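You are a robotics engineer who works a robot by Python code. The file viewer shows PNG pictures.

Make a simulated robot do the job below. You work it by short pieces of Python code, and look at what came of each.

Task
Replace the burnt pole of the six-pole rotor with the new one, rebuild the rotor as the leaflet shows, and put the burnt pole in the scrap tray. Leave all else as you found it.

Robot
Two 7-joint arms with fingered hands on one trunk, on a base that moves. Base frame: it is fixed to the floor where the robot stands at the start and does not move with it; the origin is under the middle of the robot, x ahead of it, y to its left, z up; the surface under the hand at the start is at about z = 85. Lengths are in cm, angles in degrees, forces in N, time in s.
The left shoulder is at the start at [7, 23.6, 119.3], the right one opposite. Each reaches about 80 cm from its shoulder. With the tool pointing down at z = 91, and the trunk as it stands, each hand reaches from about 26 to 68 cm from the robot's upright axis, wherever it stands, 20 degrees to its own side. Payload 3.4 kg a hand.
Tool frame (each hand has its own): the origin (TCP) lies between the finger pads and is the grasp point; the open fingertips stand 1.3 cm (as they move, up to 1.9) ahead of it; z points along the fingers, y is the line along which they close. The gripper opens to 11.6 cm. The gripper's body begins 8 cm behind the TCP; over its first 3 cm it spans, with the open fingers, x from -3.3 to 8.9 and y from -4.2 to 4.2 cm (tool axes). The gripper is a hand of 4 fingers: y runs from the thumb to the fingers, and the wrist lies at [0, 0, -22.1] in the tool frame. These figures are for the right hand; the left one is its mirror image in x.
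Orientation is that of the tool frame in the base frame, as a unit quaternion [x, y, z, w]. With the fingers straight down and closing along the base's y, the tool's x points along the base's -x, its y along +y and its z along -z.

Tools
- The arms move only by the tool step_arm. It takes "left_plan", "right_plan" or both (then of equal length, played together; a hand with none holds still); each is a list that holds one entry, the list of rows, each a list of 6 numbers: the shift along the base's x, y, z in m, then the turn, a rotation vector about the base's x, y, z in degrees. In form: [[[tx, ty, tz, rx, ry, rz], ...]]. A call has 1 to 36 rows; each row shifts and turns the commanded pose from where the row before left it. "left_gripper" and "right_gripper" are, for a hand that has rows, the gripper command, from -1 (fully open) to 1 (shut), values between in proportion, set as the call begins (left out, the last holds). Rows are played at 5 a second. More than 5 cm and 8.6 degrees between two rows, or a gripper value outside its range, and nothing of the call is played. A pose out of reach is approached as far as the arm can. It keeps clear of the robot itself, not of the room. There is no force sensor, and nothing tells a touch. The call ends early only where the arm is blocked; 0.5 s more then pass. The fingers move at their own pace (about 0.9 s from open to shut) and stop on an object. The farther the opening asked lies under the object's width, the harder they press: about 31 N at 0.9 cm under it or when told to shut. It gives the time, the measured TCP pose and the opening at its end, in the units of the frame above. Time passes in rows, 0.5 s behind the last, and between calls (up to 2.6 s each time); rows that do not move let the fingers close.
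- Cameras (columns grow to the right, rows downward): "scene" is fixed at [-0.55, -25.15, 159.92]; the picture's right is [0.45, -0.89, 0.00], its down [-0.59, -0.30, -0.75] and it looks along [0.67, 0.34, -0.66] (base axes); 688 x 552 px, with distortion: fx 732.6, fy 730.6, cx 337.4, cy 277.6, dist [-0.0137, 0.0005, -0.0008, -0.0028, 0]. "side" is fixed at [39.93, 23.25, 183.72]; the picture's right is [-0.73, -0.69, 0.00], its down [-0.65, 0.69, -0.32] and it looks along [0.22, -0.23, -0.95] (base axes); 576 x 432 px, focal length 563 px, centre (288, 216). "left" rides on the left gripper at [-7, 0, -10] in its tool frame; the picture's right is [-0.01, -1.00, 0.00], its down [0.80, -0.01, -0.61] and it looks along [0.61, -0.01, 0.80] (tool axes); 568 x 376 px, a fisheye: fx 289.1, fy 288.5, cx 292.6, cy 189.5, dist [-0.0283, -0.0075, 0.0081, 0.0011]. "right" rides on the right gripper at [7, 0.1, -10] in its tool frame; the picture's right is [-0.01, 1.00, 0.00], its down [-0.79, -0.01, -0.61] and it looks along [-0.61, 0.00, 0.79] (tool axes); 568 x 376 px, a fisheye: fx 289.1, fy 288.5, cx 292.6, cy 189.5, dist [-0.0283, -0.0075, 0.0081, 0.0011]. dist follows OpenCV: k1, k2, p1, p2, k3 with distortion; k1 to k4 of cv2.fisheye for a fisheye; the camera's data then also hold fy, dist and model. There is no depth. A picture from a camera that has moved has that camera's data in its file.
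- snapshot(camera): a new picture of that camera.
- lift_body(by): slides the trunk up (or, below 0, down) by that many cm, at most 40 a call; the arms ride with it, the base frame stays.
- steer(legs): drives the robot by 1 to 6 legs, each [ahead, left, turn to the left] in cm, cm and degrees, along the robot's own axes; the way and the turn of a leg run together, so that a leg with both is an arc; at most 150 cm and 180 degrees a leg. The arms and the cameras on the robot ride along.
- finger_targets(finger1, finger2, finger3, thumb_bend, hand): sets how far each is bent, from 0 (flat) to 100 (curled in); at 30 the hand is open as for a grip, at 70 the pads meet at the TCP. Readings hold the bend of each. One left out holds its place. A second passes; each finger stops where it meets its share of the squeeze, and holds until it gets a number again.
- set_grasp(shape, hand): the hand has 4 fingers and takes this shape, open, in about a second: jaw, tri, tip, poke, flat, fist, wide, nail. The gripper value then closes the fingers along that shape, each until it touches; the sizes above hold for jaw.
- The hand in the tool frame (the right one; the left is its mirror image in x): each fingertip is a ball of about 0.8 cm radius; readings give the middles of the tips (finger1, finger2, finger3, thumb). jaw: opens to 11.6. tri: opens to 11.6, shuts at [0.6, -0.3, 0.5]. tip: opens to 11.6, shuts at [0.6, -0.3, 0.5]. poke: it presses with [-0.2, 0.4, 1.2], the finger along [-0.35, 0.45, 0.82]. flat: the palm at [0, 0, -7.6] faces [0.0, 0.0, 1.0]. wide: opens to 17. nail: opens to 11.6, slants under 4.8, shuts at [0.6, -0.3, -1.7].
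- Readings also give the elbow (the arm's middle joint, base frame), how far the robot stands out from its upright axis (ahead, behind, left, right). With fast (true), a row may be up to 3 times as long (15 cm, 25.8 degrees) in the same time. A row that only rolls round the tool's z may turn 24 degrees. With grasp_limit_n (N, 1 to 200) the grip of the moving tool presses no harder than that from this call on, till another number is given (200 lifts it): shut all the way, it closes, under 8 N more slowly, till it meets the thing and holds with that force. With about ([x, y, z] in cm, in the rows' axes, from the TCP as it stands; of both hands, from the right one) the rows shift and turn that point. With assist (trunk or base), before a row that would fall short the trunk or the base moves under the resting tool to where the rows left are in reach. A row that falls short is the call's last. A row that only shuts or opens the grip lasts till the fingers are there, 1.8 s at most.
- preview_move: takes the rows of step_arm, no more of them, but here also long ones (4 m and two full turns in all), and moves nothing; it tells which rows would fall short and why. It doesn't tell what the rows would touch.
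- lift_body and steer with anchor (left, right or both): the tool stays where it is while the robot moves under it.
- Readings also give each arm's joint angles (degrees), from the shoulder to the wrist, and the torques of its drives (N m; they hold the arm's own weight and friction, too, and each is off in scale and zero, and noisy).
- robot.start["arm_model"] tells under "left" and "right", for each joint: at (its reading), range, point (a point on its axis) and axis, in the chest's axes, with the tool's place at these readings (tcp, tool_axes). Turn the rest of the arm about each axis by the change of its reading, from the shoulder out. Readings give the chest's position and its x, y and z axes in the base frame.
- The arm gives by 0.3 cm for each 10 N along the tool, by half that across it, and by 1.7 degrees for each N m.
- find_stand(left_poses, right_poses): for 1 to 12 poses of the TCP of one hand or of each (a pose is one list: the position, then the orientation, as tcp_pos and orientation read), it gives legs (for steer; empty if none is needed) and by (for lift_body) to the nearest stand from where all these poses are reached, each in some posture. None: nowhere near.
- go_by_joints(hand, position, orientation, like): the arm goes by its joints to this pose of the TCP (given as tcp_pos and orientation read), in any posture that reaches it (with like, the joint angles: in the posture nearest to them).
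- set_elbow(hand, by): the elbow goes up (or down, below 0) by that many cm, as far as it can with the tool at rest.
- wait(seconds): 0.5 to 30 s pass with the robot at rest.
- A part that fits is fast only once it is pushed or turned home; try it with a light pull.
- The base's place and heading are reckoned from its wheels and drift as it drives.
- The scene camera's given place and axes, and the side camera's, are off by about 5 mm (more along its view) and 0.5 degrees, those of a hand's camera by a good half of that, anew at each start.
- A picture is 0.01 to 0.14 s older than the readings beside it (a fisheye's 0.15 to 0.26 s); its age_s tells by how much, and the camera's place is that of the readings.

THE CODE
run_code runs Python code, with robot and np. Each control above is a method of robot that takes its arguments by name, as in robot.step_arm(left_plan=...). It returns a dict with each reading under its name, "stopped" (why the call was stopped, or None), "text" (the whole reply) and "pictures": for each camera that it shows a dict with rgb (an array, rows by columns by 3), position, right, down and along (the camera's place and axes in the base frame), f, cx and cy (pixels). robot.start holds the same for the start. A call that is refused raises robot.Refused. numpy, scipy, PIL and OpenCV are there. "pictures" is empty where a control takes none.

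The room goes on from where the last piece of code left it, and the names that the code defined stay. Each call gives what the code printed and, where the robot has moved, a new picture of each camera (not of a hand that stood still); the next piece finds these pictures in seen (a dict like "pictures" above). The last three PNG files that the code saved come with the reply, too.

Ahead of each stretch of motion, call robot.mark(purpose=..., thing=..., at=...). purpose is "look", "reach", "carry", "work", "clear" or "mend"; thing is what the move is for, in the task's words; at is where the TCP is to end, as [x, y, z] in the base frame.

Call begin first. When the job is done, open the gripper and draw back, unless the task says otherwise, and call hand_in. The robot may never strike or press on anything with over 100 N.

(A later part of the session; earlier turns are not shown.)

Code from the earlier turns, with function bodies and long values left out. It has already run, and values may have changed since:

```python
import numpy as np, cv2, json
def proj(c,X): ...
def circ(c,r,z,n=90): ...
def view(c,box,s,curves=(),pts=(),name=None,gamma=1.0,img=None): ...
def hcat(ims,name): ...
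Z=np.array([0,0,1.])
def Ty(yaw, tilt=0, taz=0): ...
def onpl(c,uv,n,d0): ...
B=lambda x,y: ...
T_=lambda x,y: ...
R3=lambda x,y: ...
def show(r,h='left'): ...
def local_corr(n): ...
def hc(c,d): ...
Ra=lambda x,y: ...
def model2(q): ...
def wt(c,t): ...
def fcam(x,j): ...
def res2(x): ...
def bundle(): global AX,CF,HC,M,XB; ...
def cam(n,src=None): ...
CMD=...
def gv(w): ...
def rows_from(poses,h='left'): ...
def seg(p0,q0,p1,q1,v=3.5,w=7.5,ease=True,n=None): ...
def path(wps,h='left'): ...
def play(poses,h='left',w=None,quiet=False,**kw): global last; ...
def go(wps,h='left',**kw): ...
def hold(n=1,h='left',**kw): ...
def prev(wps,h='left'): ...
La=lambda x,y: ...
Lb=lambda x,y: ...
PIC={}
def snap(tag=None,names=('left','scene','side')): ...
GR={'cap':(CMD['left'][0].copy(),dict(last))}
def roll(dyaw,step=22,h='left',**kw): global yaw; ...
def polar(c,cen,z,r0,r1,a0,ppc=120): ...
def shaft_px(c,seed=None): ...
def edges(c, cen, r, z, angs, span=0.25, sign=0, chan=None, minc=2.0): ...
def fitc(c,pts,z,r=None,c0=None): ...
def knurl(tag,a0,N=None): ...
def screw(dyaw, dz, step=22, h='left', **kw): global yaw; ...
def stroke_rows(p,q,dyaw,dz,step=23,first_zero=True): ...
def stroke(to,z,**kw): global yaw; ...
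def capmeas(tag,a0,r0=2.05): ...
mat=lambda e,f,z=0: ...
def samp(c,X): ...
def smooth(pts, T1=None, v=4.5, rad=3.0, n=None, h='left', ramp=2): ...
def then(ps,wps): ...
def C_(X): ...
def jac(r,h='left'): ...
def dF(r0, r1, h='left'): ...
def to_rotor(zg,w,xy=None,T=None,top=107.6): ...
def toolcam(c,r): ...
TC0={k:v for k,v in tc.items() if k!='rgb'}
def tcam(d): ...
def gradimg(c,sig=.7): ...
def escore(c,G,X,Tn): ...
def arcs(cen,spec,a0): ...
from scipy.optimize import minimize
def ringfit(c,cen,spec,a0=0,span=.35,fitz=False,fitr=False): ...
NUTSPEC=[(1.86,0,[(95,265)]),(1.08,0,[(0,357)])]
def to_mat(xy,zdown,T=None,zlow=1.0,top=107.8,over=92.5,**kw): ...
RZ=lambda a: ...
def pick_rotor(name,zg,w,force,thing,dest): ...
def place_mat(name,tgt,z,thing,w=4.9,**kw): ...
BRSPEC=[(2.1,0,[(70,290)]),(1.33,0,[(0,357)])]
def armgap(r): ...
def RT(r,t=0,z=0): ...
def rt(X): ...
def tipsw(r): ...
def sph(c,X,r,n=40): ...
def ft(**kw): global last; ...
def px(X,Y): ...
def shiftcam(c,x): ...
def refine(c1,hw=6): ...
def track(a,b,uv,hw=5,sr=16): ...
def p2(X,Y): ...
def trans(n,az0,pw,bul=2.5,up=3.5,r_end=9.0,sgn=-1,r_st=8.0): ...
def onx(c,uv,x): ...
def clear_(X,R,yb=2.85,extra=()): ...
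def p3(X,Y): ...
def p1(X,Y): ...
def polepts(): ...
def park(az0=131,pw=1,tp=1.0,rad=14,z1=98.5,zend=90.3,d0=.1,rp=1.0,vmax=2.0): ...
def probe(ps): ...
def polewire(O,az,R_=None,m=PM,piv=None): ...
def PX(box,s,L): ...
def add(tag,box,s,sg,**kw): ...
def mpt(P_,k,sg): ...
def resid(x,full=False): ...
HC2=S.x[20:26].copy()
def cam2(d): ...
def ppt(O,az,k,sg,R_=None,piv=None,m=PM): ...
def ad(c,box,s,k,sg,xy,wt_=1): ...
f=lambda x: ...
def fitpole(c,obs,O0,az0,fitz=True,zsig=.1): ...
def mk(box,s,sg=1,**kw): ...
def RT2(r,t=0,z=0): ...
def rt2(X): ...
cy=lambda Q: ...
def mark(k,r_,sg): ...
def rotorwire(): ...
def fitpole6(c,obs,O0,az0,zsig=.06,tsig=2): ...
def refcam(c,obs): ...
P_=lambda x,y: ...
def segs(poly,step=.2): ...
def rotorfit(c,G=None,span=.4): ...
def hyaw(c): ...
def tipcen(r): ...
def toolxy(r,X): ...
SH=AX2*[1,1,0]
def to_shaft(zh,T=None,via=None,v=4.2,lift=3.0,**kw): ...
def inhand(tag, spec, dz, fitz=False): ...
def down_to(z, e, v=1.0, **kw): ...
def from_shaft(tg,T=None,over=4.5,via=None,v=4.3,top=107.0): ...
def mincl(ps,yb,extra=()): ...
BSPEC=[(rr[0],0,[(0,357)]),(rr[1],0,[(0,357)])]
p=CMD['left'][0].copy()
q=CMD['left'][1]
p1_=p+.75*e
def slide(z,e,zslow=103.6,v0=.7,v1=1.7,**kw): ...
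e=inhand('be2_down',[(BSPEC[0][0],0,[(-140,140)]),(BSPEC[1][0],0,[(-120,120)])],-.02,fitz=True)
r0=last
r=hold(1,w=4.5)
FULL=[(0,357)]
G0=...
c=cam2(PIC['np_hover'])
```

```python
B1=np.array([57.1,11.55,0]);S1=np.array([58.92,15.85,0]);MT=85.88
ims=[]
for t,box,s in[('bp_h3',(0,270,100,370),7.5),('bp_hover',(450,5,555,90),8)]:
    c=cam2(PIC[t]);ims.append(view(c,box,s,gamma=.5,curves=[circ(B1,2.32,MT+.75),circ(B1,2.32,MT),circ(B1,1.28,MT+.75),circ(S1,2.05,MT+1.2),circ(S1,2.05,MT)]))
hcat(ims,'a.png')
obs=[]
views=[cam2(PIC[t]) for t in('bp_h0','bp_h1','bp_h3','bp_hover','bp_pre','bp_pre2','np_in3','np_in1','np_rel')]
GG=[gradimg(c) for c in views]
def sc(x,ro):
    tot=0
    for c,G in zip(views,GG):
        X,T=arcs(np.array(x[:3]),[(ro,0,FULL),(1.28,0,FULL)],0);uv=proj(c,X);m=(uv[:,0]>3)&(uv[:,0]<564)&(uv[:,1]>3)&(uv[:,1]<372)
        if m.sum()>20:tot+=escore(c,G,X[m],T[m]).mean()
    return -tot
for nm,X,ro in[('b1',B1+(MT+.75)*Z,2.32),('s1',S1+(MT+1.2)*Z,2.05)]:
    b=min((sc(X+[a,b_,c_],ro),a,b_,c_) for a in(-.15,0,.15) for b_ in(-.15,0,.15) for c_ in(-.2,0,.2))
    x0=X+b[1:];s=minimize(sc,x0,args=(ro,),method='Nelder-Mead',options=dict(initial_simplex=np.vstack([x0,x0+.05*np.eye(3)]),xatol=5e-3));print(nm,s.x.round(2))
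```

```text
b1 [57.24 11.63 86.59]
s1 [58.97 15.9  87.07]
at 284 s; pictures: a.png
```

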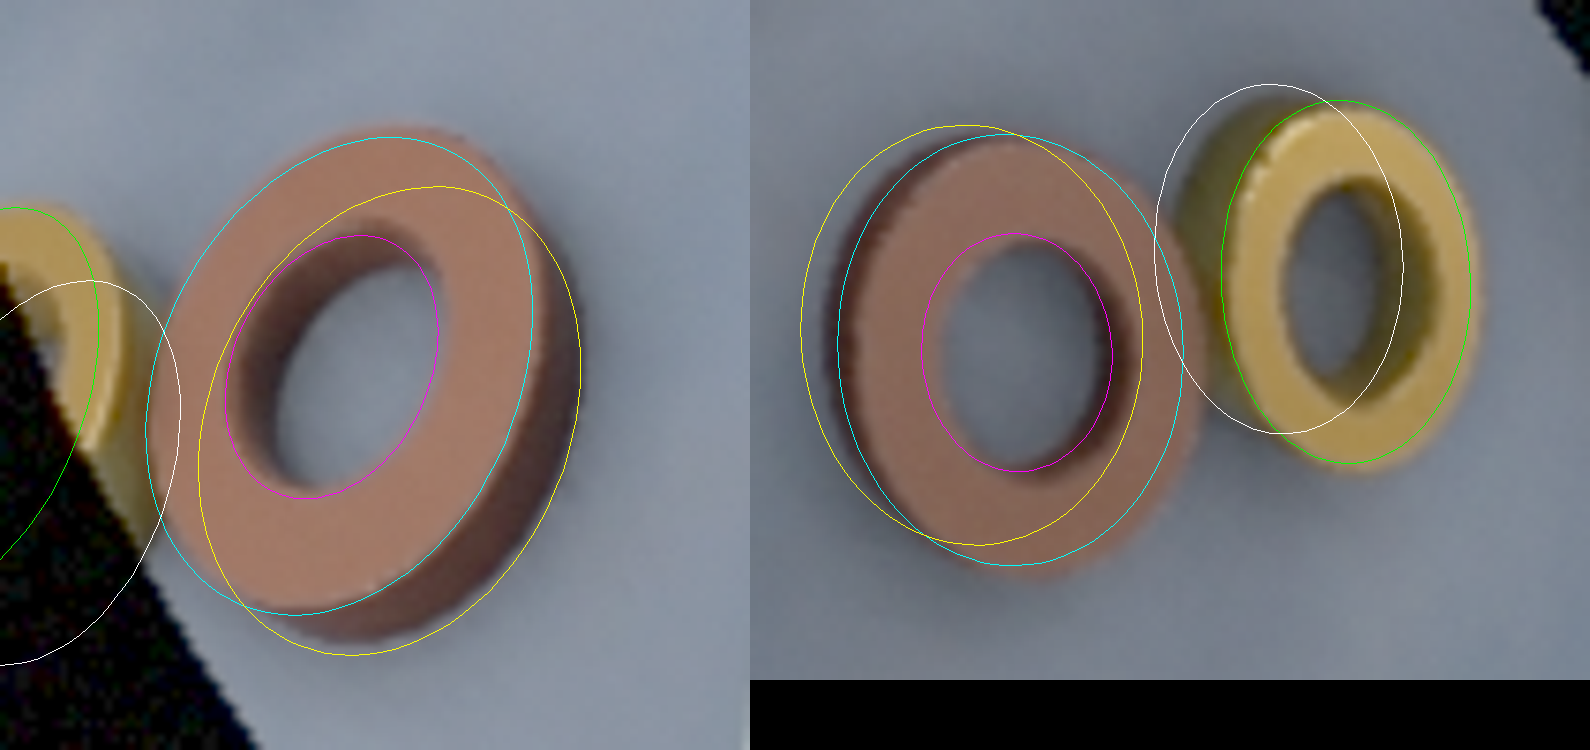

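```python
B1=np.array([57.22,11.62,0]);S1=np.array([58.97,15.9,0]);YW=247
TW=Ty(YW)
ps=from_shaft(B1+88.9*Z,T=TW,over=5)
print(len(ps),mincl(ps,2.5))
t=robot.preview_move(left_plan=[rows_from(ps,'left')])['text'];assert t.startswith('every'),t
robot.mark(purpose='reach',thing='first washer',at=[57.2,11.6,87.7])
ps0=ps
r=play(ps,w=3.6)
d=snap('b1b_hover');c=cam2(d)
WS2=[(2.32,0,[(70,110),(160,200),(250,290)]),(1.28,0,FULL)]
cc,rr=ringfit(c,B1+86.59*Z,WS2,hyaw(c),fitr=True,span=.5);print(cc.round(2),rr,r['left_tcp_pos'])
cc=ringfit(c,cc,WS2,hyaw(c),fitz=True);print(cc.round(2))
view(c,(205,50,395,260),4.6,gamma=.55,name='a.png',curves=[circ(cc,x[0],cc[2]) for x in WS2])
```

```text
17 {'shaft': [0.9, 0.9, 0.9, 1.0, 0.9, 1.3, 2.6, 3.1, 3.7, 4.7, 6.7, 8.8, 9.0, 9.2, 9.0, 8.6, 8.4], 'body': [2.2, 3.9, 6.4, 9.0, 10.5, 10.2, 9.5, 8.2, 6.9, 6.0, 6.1, 6.7, 7.7, 8.5, 6.6, 5.3, 4.7]}
#138 cmd [57.16 11.68 88.5 ] err [0.06 0.05 0.27] [-0.03  0.25 -0.16]
t 288.0 stop None pos [57.22, 11.73, 88.77] ori [0.835, 0.551, -0.002, -0.001] w 3.49
  tips [[-1.87, 2.6, 0.44], [1.91, 2.66, 0.53], [1.89, -2.63, 0.5], [-1.78, -2.59, 0.45]] bend [58.0, 58.0, 58.0, 58.0]
  q [44.5, 94.4, -81.1, 123.9, 70.6, -58.3, 41.8] tau [5.91, 4.61, 5.79, 2.02, 0.3, 0.21, 0.07] chest [11.96, -6.87, 127.87] base [11.69, -6.7, -29.6]
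[57.21 11.82 86.59] [np.float64(2.32), np.float64(1.321)] [57.22, 11.73, 88.77]
[57.16 11.68 86.84]
at 288 s; pictures: scene, left, side, a.png
```

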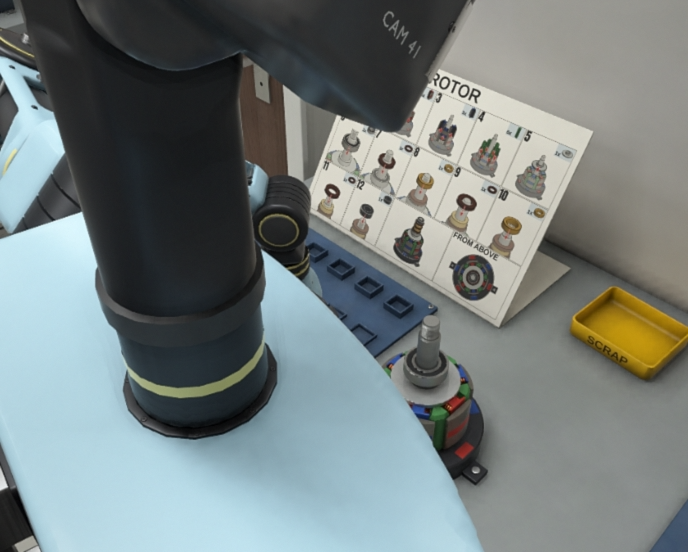

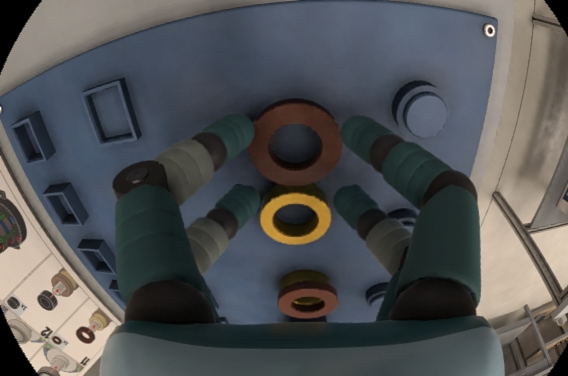

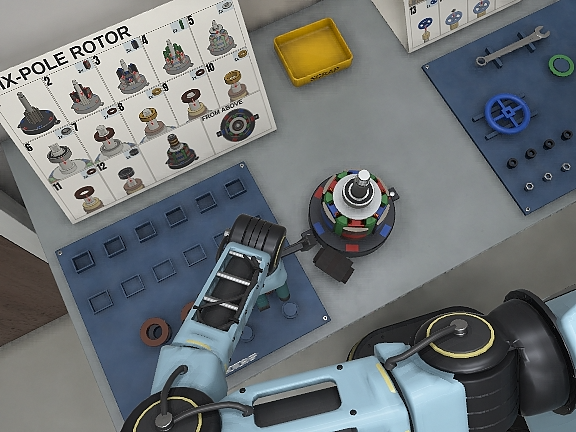

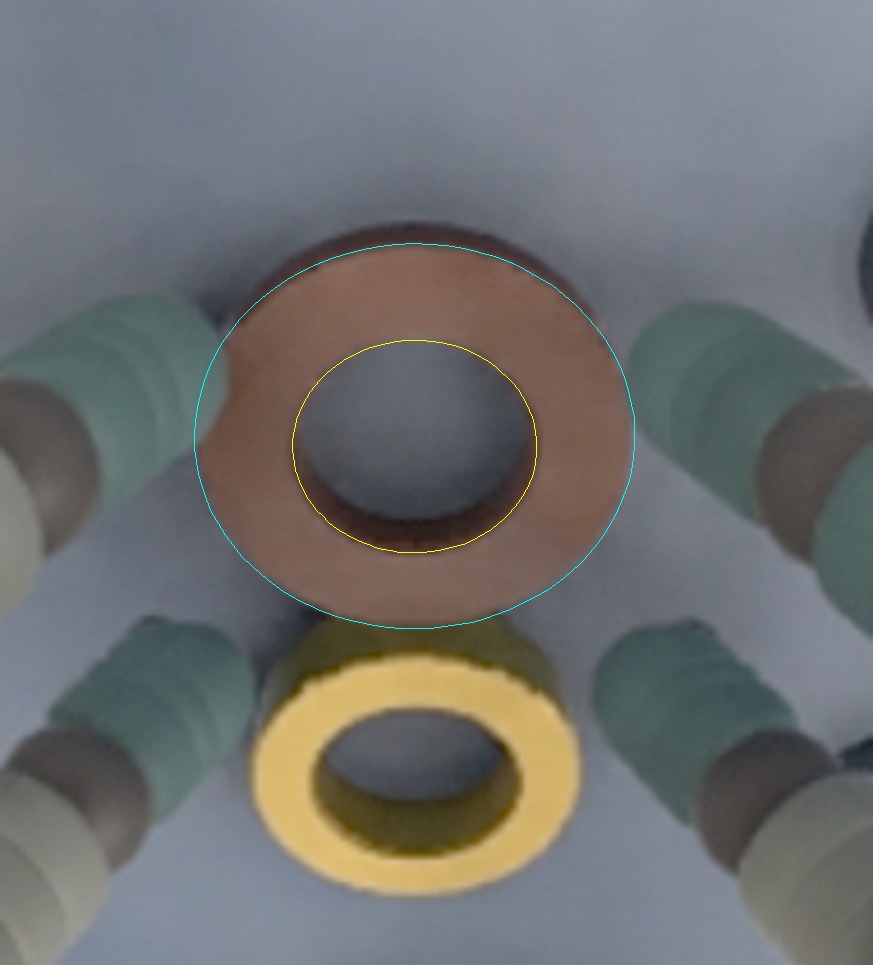

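```python
def relring(tag,r_,spec_ang,dz0):
    c=tc2(PIC[tag]);best=None;G=gradimg(c)
    def f(x):return -escore(c,G,*arcs(np.array(x),[(r_,0,spec_ang)],0)).mean()
    b=min((f((x,y,z)),x,y,z) for x in np.arange(-.3,.31,.075) for y in np.arange(-.3,.31,.075) for z in dz0+np.arange(-.45,.46,.09))
    x0=np.array(b[1:]);s=minimize(f,x0,method='Nelder-Mead',options=dict(initial_simplex=np.vstack([x0,x0+.04*np.eye(3)]),xatol=2e-3));return s.x,c
def tc2(d):
    c=dict(TC0);c['rgb']=d['left']['rgb'];return hc(c,HC2)
ims=[]
for t,dz,ang in[('cap_grip',-1.25,[(75,115),(245,285),(-12,12)]),('cap_p2',-1.25,[(75,115),(245,285),(-12,12)]),('b1b_hover',-2.15,[(90,200),(250,290),(-40,40)]),('b1_grip',-.55,[(75,115),(245,285),(-20,20)]),('b3_grip',-.1,[(75,115),(245,285),(-20,20)]),('b2_grip',-.1,[(75,115),(245,285),(-20,20)])]:
    x,c=relring(t,2.32,ang,dz);print(t,x.round(2))
    if t in('cap_grip','b1_grip'):ims.append(view(c,(215,80,385,240),4.6,gamma=.5,curves=[circ(x,2.32,x[2])]))
hcat(ims,'a.png')
```

```text
cap_grip [-0.14 -0.05 -1.33]
cap_p2 [-0.08 -0.   -1.18]
b1b_hover [ 0.07  0.04 -2.08]
b1_grip [ 0.09 -0.1  -0.52]
b3_grip [ 0.15 -0.05 -0.07]
b2_grip [ 0.12 -0.1  -0.01]
at 288 s; pictures: a.png
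```

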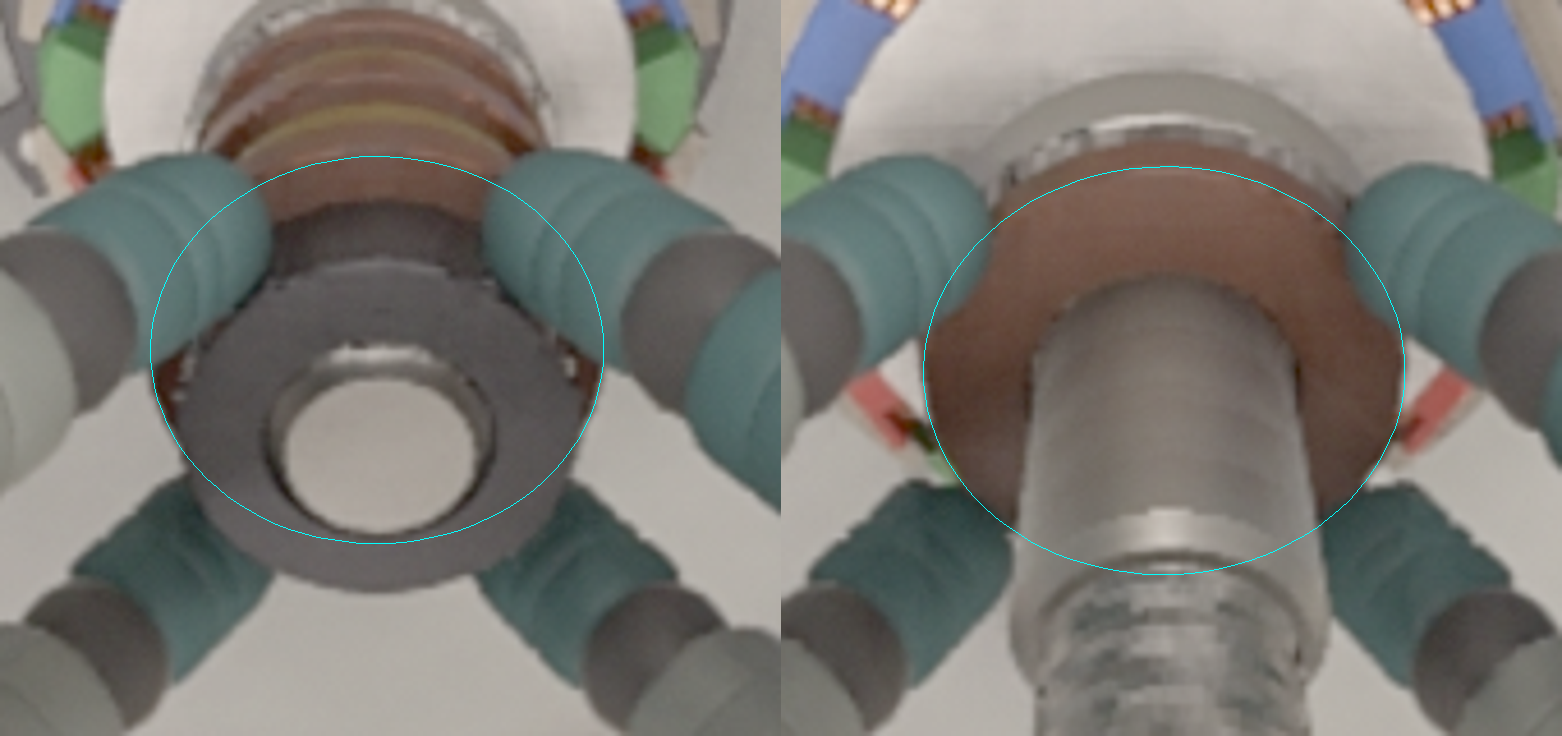

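```python
p=CMD['left'][0].copy();q=CMD['left'][1]
r=play([(p+[0,.03,-.6],q),(p+[0,.03,-1.04],q)])
r0=last;r=hold(1,w=0,grasp_limit_n=10);GR['b1b']=(CMD['left'][0].copy(),dict(last));print(dF(r0,r),tipcen(r).round(2))
snap('b1b_grip',('left',))
robot.mark(purpose='carry',thing='first washer',at=[54.5,-8.1,100.3])
p=CMD['left'][0].copy()
r=play([(p+.6*Z,q),(p+1.4*Z,q)]);print(tipcen(r).round(2))
snap('b1b_up',('left',));ims=[]
WA=[(75,115),(245,285),(-25,25),(160,200)]
for t in('b1b_grip','b1b_up'):
    x,c=relring(t,2.32,WA,-1.1);print(t,x.round(2));ims.append(view(c,(215,70,385,240),4.6,gamma=.5,curves=[circ(x,2.32,x[2])]))
hcat(ims,'a.png')
```

```text
#139 cmd [57.16 11.71 87.46] err [0.06 0.03 0.53] [-0.03  0.25 -0.26]
t 288.8 stop None pos [57.22, 11.74, 87.99] ori [0.835, 0.55, -0.002, -0.001] w 3.49
  tips [[-1.87, 2.6, 0.44], [1.91, 2.66, 0.53], [1.89, -2.63, 0.5], [-1.78, -2.59, 0.45]] bend [58.0, 58.0, 58.0, 58.0]
  q [43.8, 93.1, -81.7, 122.6, 69.4, -57.4, 42.3] tau [5.84, 4.2, 6.23, 2.09, 0.28, 0.2, 0.12] chest [11.96, -6.87, 127.87] base [11.69, -6.7, -29.6]
#140 cmd [57.16 11.71 87.46] err [0.06 0.03 0.57] [-0.06  0.1  -0.26]
t 290.2 stop None pos [57.22, 11.74, 88.03] ori [0.835, 0.55, -0.001, 0.0] w 1.66
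  tips [[-1.98, 1.96, 0.51], [1.87, 2.06, 0.55], [1.84, -1.65, 0.55], [-1.82, -1.56, 0.44]] bend [62.0, 62.0, 64.0, 65.0]
  q [43.8, 93.1, -81.6, 122.6, 69.4, -57.4, 42.3] tau [5.89, 3.92, 5.41, 2.11, 0.33, 0.03, 0.19] chest [11.93, -6.88, 127.87] base [11.69, -6.7, -29.6]
[-0.7  0.3 -1. ] [0.05 0.2  2.62]
#141 cmd [57.16 11.71 88.86] err [-0.02 -0.03  0.44] [-0.06  0.1  -0.26]
t 291.1 stop None pos [57.14, 11.68, 89.3] ori [0.835, 0.55, -0.001, 0.0] w 1.61
  tips [[-1.89, 1.83, 0.55], [1.87, 2.06, 0.55], [1.84, -1.65, 0.55], [-2.03, -1.48, 0.51]] bend [63.0, 62.0, 64.0, 65.0]
  q [44.5, 94.9, -80.4, 124.3, 71.0, -58.8, 41.7] tau [6.61, 4.79, 6.28, 1.69, 0.47, 0.0, 0.08] chest [11.92, -6.87, 127.87] base [11.69, -6.7, -29.6]
[0.09 0.19 2.59]
b1b_grip [ 0.03  0.12 -1.01]
b1b_up [-0.01  0.11 -1.09]
at 291 s; pictures: scene, left, side, a.png
```

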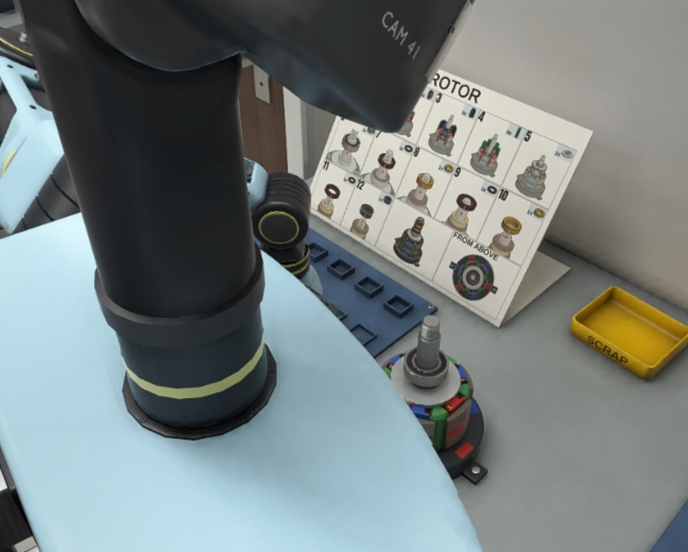

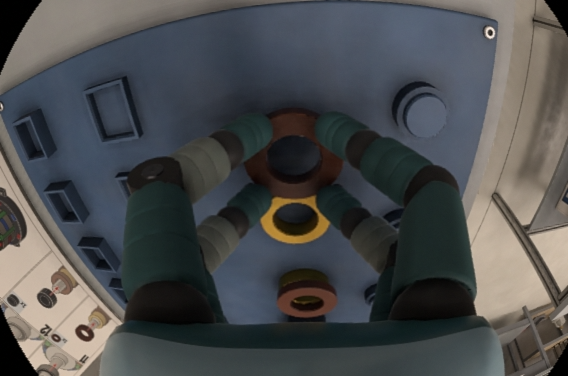

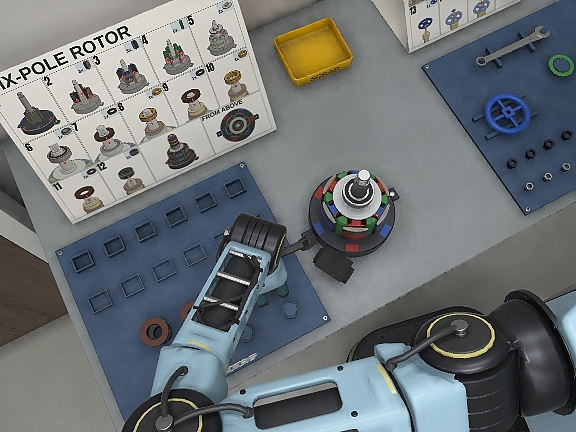

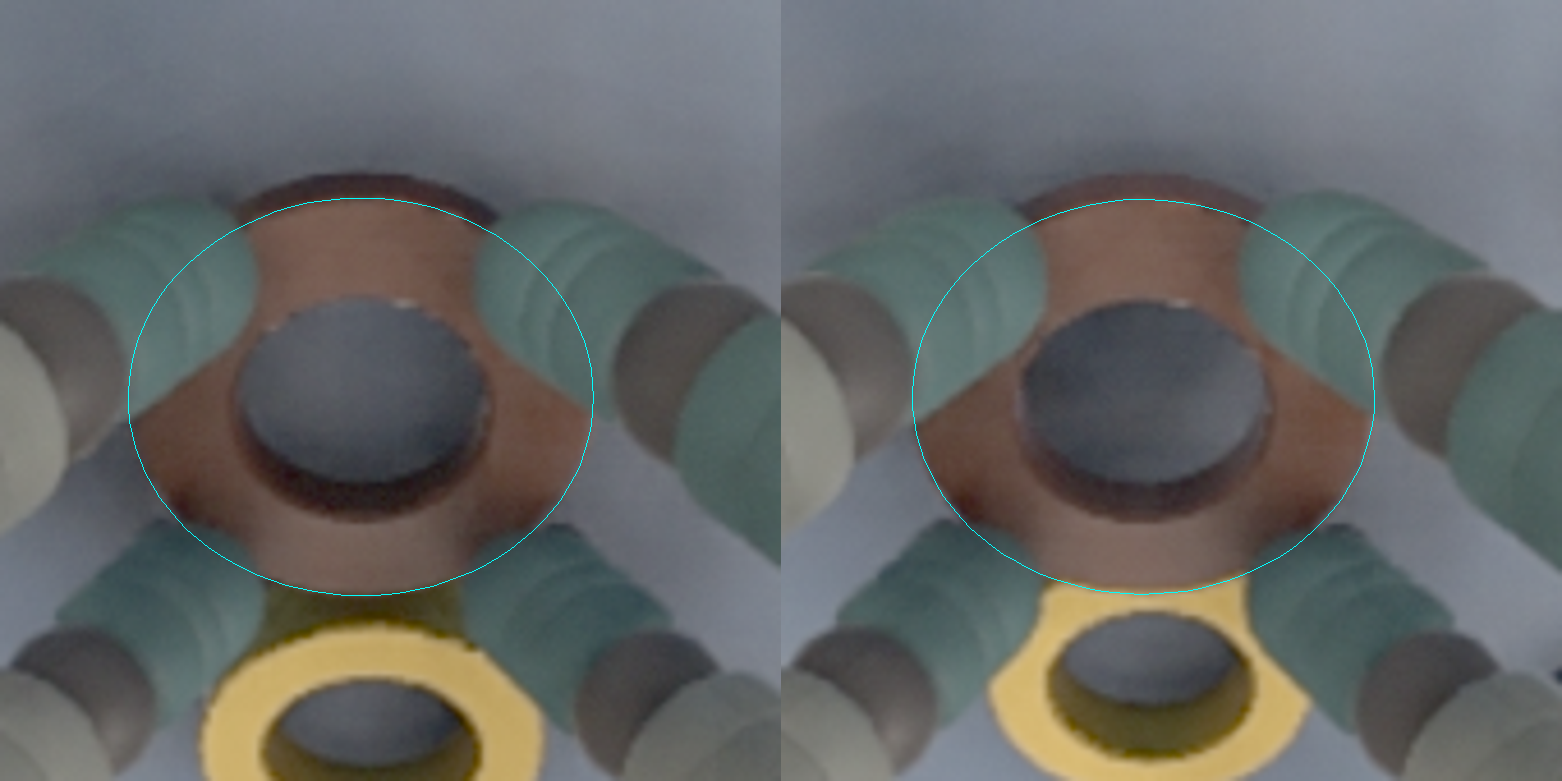

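```python
def to_shaft(zh,T=None,v=4.0,lift=3.0,zseat=98,shift=(0,0,0),**kw):
    p=CMD['left'][0];a=C_(SH+zh*Z)+np.array(shift);dd=(p-a)*[1,1,0];L=np.linalg.norm(dd);dd/=L
    pts=[p+lift*Z,a+dd*7+.8*Z,a+1.5*Z,a+.6*Z]
    ps=smooth(pts,T,v=v,rad=[2.5,4,.9],ramp=3);ps+=[(a+.2*Z,ps[-1][1]),(a,ps[-1][1])]
    t=robot.preview_move(left_plan=[rows_from(ps+[(a-(zh-zseat)*Z,ps[-1][1])],'left')])['text'];assert t.startswith('every'),t
    return play(ps,**kw)
def ringoff(r,x_cam):
    tc=tipcen(r);R=CMD['left'][1].as_matrix();o=.6*np.array([-x_cam[0],x_cam[1]])+.4*tc[:2];return (R@[o[0],o[1],0])*[1,1,0]
OFF=np.array([0.10,-0.10,0.42])
ro=ringoff(last,x);print(ro.round(2))
r=to_shaft(107.0,lift=6,shift=-ro)
snap('b1b_over')
WS3=[(2.32,0,WA),(1.31,0,FULL)]
e=inhand('b1b_over',WS3,-1.08,fitz=True)
```

```text
[ 0.15 -0.01  0.  ]
#142 cmd [ 54.24  -7.98 106.58] err [ 0.04 -0.04  0.34] [-0.06  0.1  -0.26]
t 294.2 stop None pos [54.28, -8.02, 106.92] ori [0.835, 0.55, -0.001, 0.0] w 0.19
  tips [[-1.93, 0.9, 0.41], [1.88, 0.89, 0.37], [1.89, -0.84, 0.35], [-1.87, -0.7, 0.35]] bend [69.0, 69.0, 70.0, 71.0]
  q [67.6, 59.7, -64.2, 128.2, 84.9, -101.5, 72.0] tau [11.74, 1.6, 7.36, 1.3, 0.42, 0.18, 0.18] chest [11.99, -7.03, 128.37] base [11.69, -6.7, -29.6]
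axis [54.57 -8.12  0.  ] ring(cam) [ 54.17  -8.76 105.88] ring(tips) [ 54.34  -8.03 106.42] top dz -1.04
shift needed [ 0.33  0.35 -0.  ]
at 294 s; pictures: scene, left, side, a.png
```

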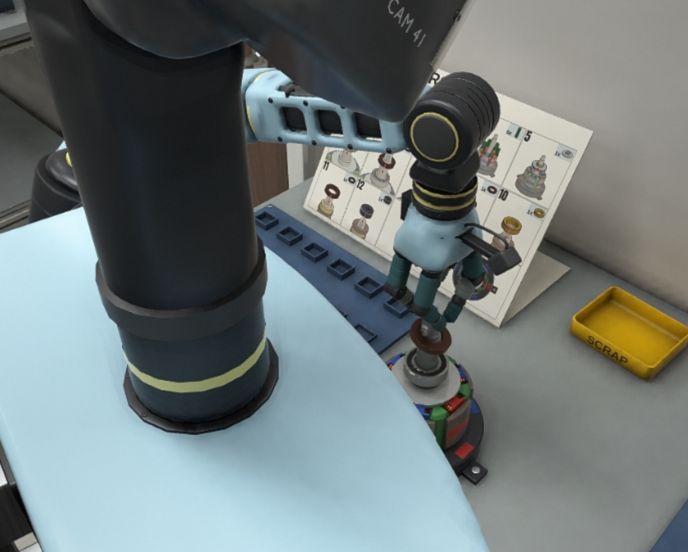

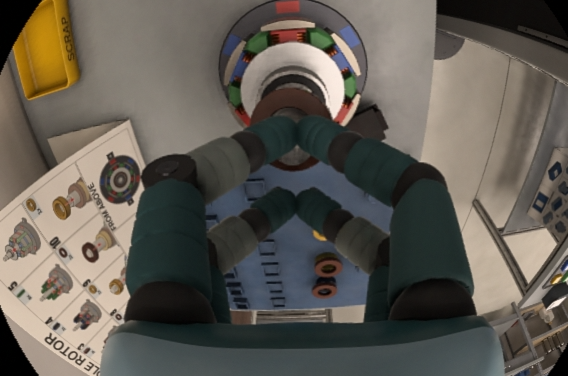

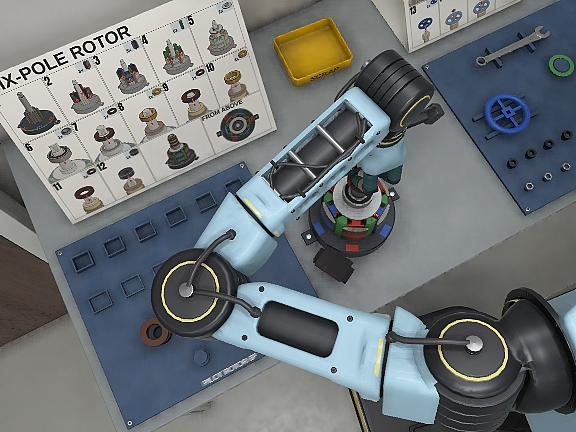

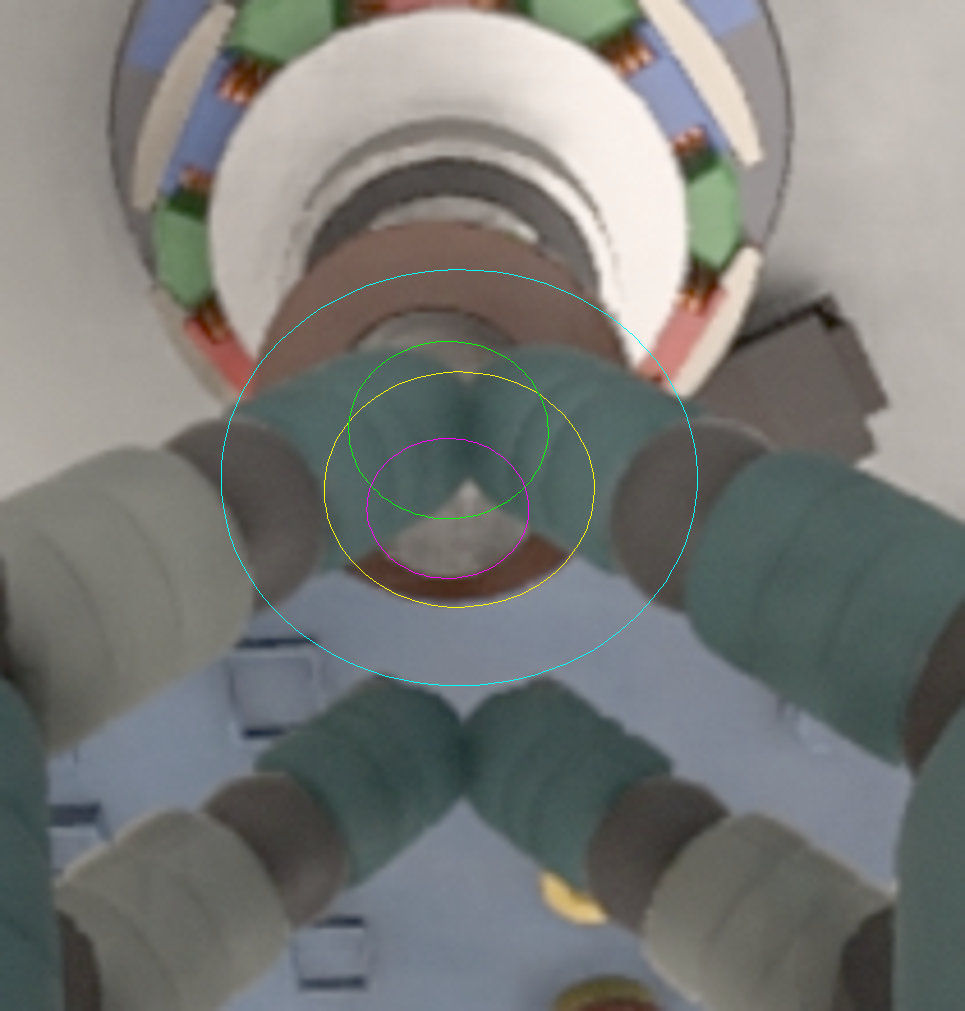

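```python
d=snap('b1c');c=cam2(d);cs=cam('side',d);cc=cam('scene',d)
ax=rotorfit(c)
def ring3(X,n,r_):
    n=np.array(n,float);n/=np.linalg.norm(n);a=np.cross(n,[0,1,0]);a/=np.linalg.norm(a);b=np.cross(n,a);t=np.linspace(0,2*np.pi,60)
    return X+r_*(np.cos(t)[:,None]*a+np.sin(t)[:,None]*b)
hcat([view(cc,(395,300,470,400),9,gamma=.6),view(c,(240,70,350,185),7.8,gamma=.5)],'a.png')
hcat([view(cc,(395,300,470,400),9,gamma=.6,curves=[circ(SH,2.32,103.4),circ(SH,2.32,102.7),circ(SH,2.5,98.45)]),view(c,(240,70,350,185),7.8,gamma=.5,curves=[circ(ax,2.32,103.4),circ(ax,1.31,103.4),circ(ax,2.32,102.7)])],'b.png')
view(cs,(330,160,390,225),12,gamma=.6,name='c.png')
```

```text
at 294 s; pictures: a.png, b.png, c.png
```

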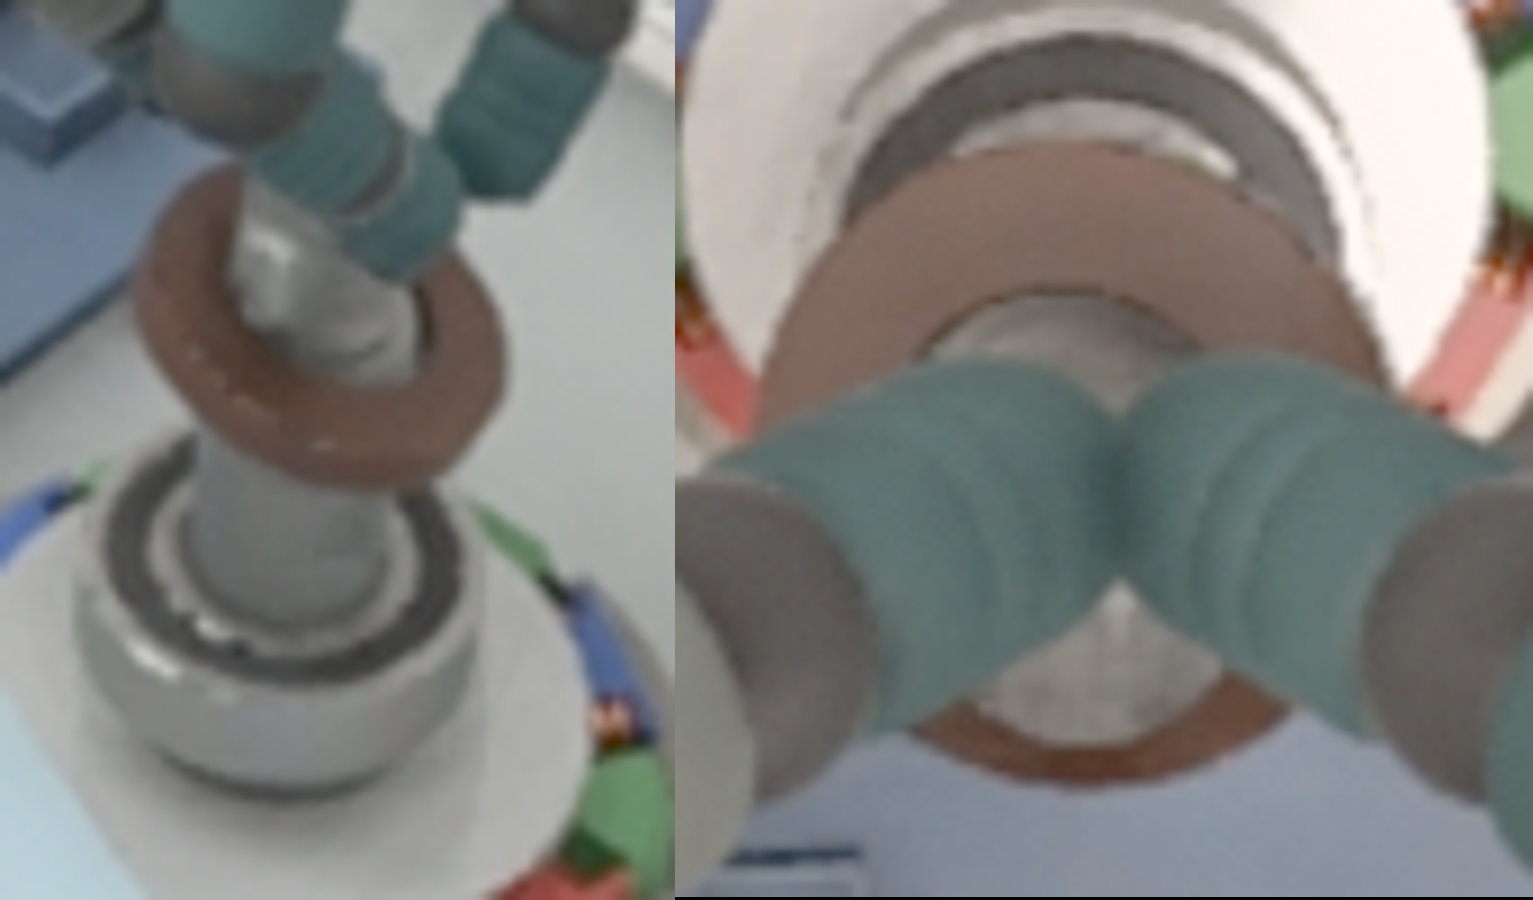

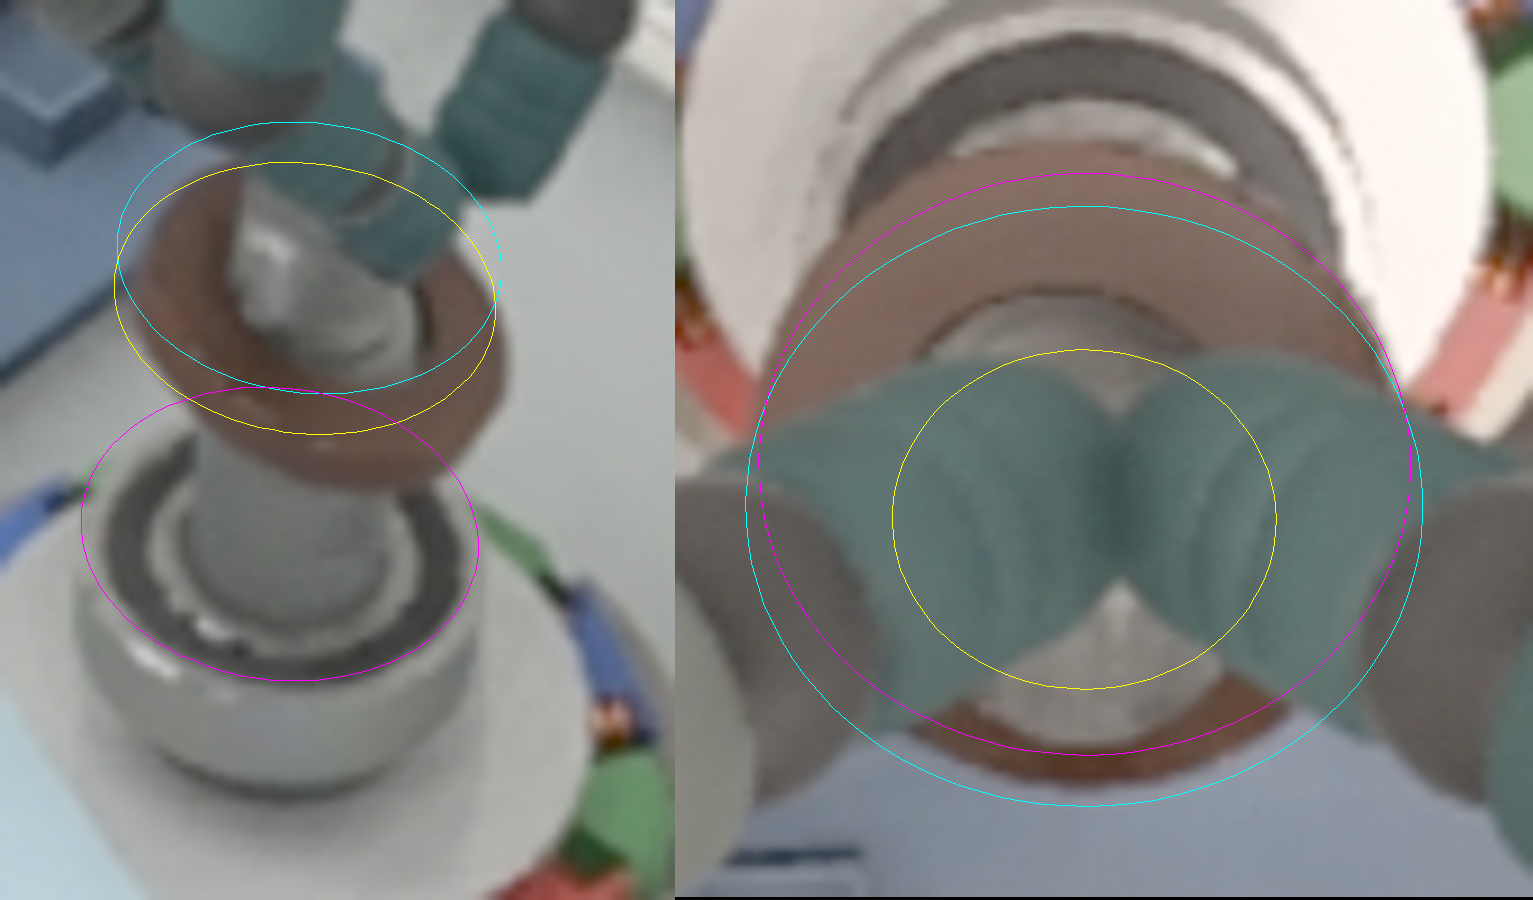

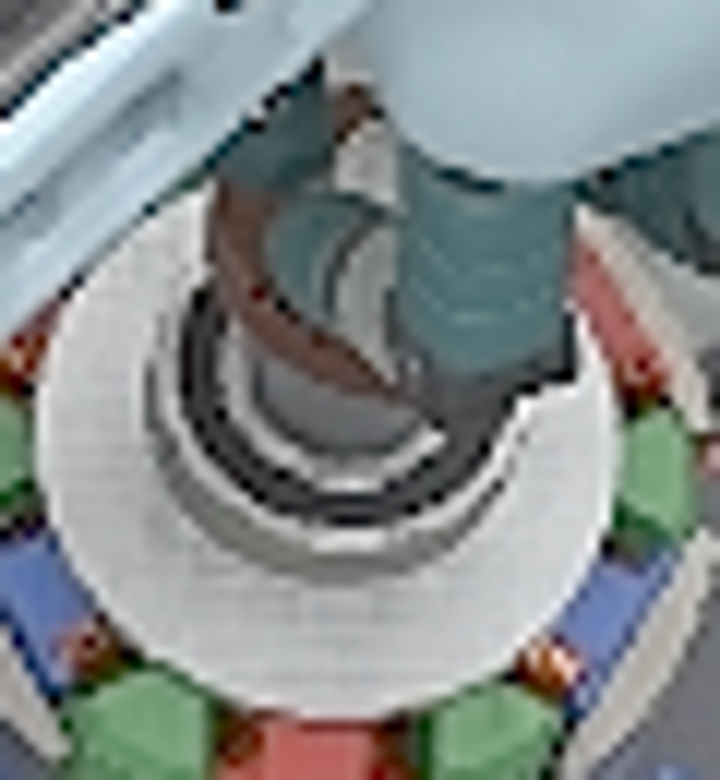

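```python
robot.mark(purpose='mend',thing='first washer',at=[54.5,-8.1,104.1])
p=CMD['left'][0].copy()+(ax-last['left_tcp_pos'])*[.85,.85,0];q=CMD['left'][1]
r0=last
r=play([(p-x*Z,q) for x in(.5,1.3,1.8,2.2,2.55,2.85)],w=.75);print(dF(r0,r))
d=snap('b1d');c=cam2(d)
hcat([view(cam('scene',d),(395,300,470,400),9,gamma=.6),view(c,(230,70,360,205),6.6,gamma=.5)],'a.png')
```

```text
#143 cmd [ 54.49  -8.06 103.73] err [0.12 0.01 0.34] [-0.03  0.25 -0.26]
t 295.9 stop None pos [54.61, -8.05, 104.07] ori [0.835, 0.55, -0.002, -0.001] w 0.77
  tips [[-1.96, 1.2, 0.46], [1.89, 1.18, 0.45], [1.91, -1.2, 0.45], [-1.93, -1.15, 0.5]] bend [68.0, 67.0, 67.0, 67.0]
  q [64.4, 59.9, -66.4, 127.3, 80.6, -98.2, 70.6] tau [10.8, 1.62, 7.11, 1.61, 0.33, 0.2, 0.05] chest [11.99, -7.02, 128.37] base [11.69, -6.7, -29.6]
[ 0.1 -0.1 -1.9]
at 296 s; pictures: scene, left, side, a.png
```

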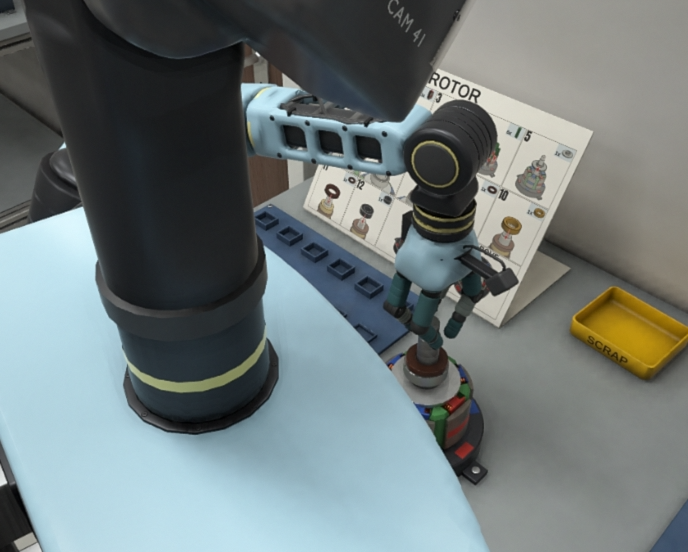

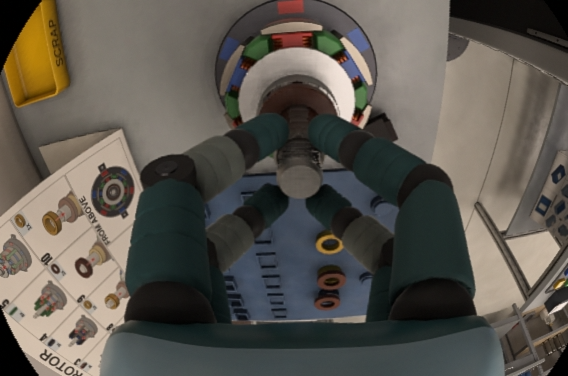

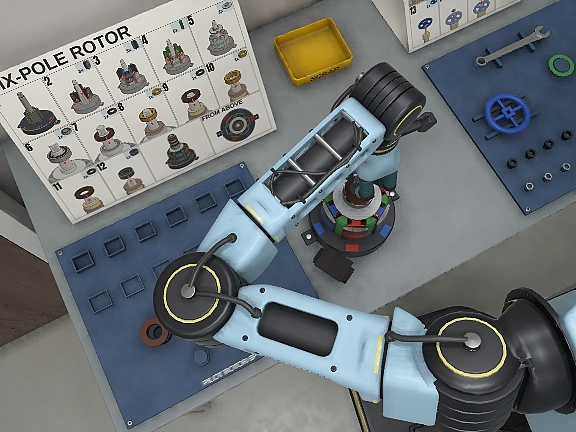

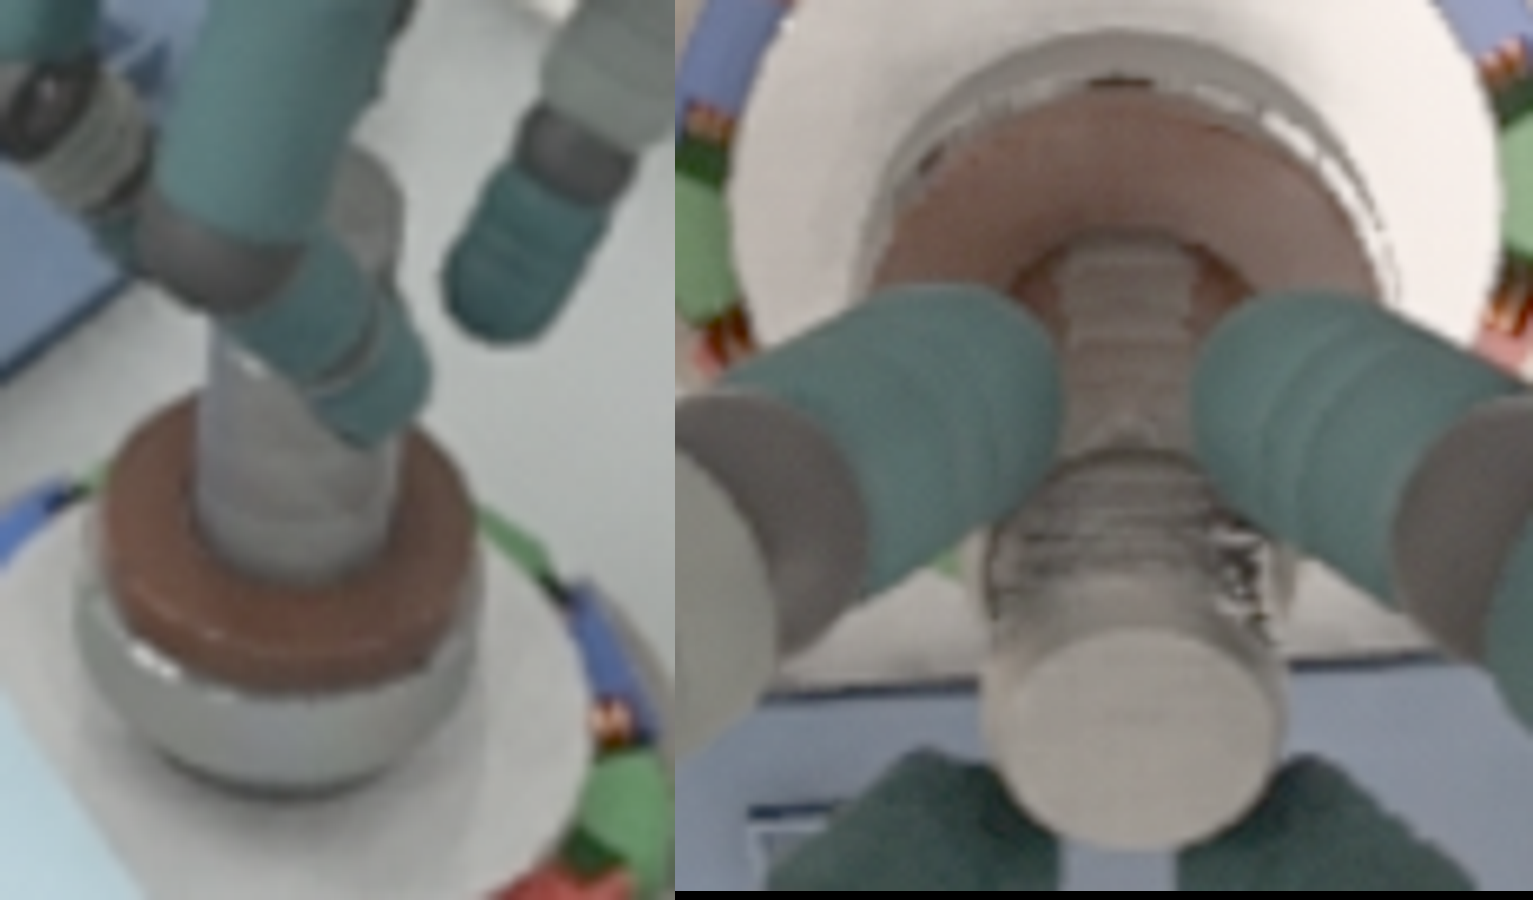

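```python
import inspect
print('WS2',WS2,'WS3',WS3,'WA',WA,'BR',BRSPEC,'NUT',NUTSPEC)
print(list(PIC.keys()))
d=snap('ctx3')
from PIL import Image
Image.fromarray(d['scene']['rgb']).resize((1376,1104),Image.LANCZOS).save('a.png')
Image.fromarray(d['side']['rgb']).resize((1152,864),Image.LANCZOS).save('b.png')
Image.fromarray(d['left']['rgb']).resize((1136,752),Image.LANCZOS).save('c.png')
```

```text
WS2 [(2.32, 0, [(70, 110), (160, 200), (250, 290)]), (1.28, 0, [(0, 357)])] WS3 [(2.32, 0, [(75, 115), (245, 285), (-25, 25), (160, 200)]), (1.31, 0, [(0, 357)])] WA [(75, 115), (245, 285), (-25, 25), (160, 200)] BR [(2.1, 0, [(70, 290)]), (1.33, 0, [(0, 357)])] NUT [(1.86, 0, [(95, 265)]), (1.08, 0, [(0, 357)])]
['cap_grip', 'cap_pull', 'cap_t0', 'cap_t1', 'cap_w1', 'cap_t2', 'cap_t3', 'cap_p2', 'cap_p3', 'cap_p4', 'cap_rel', 'cap_u0', 'cap_u1', 'cap_v0', 'cap_v1', 'cap_v2', 'cap_v3', 'cap_x0', 'cap_x1', 'cap_x2', 'br_g', 'br_p1', 'cap_y0', 'cap_y1', 'cap_y2', 'cap_y3', 'cap_z0', 'cap_z1', 'cap_z2', 'cap_f', 'cap_z3', 'nut_over', 'nut_down', 'nut_touch', 'nut_rel', 'nut_rel2', 'b3_pre', 'b3_grip', 'b3_up', 'b3_down', 'b3_rel', 's2_pre', 's2_grip', 's2_up', 's2_down', 's2_rel', 'b2_pre', 'b2_grip', 'b2_up', 'b2_down', 'b2_rel', 's1_pre', 's1_grip', 's1_up', 's1_down', 's1_rel', 'b1_pre', 'b1_grip', 'b1_up', 'b1_over', 'be_pre', 'be_grip', 'be_up', 'be_down', 'be_down2', 'be_down3', 'be_rel', 'pl_over', 'pl_pre', 'pl_grip', 'pl_up', 'pl_hover', 'pl_down', 'pl_rel', 'now0', 'bp_hover', 'bp_pre', 'bp_grip', 'bp_up', 'bp_pre2', 'bp_grip2', 'bp_h0', 'bp_h1', 'bp_h2', 'bp_h3', 'bp_h4', 'bp_down', 'np_hover', 'np_pre', 'np_grip', 'np_up', 'np_over', 'np_in1', 'np_in2', 'np_in3', 'np_rel', 'pl2_pre', 'pl2_grip', 'pl2_up', 'pl2_over', 'pl2_mid', 'pl2_down', 'pl2_rel', 'be2_hover', 'be2_grip',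 'be2_over', 'be2_mid', 'be2_down', 'be2_rel', 'b1b_hover', 'b1b_grip', 'b1b_up', 'b1b_over', 'b1c', 'b1d']
at 296 s; pictures: a.png, b.png, c.png
```

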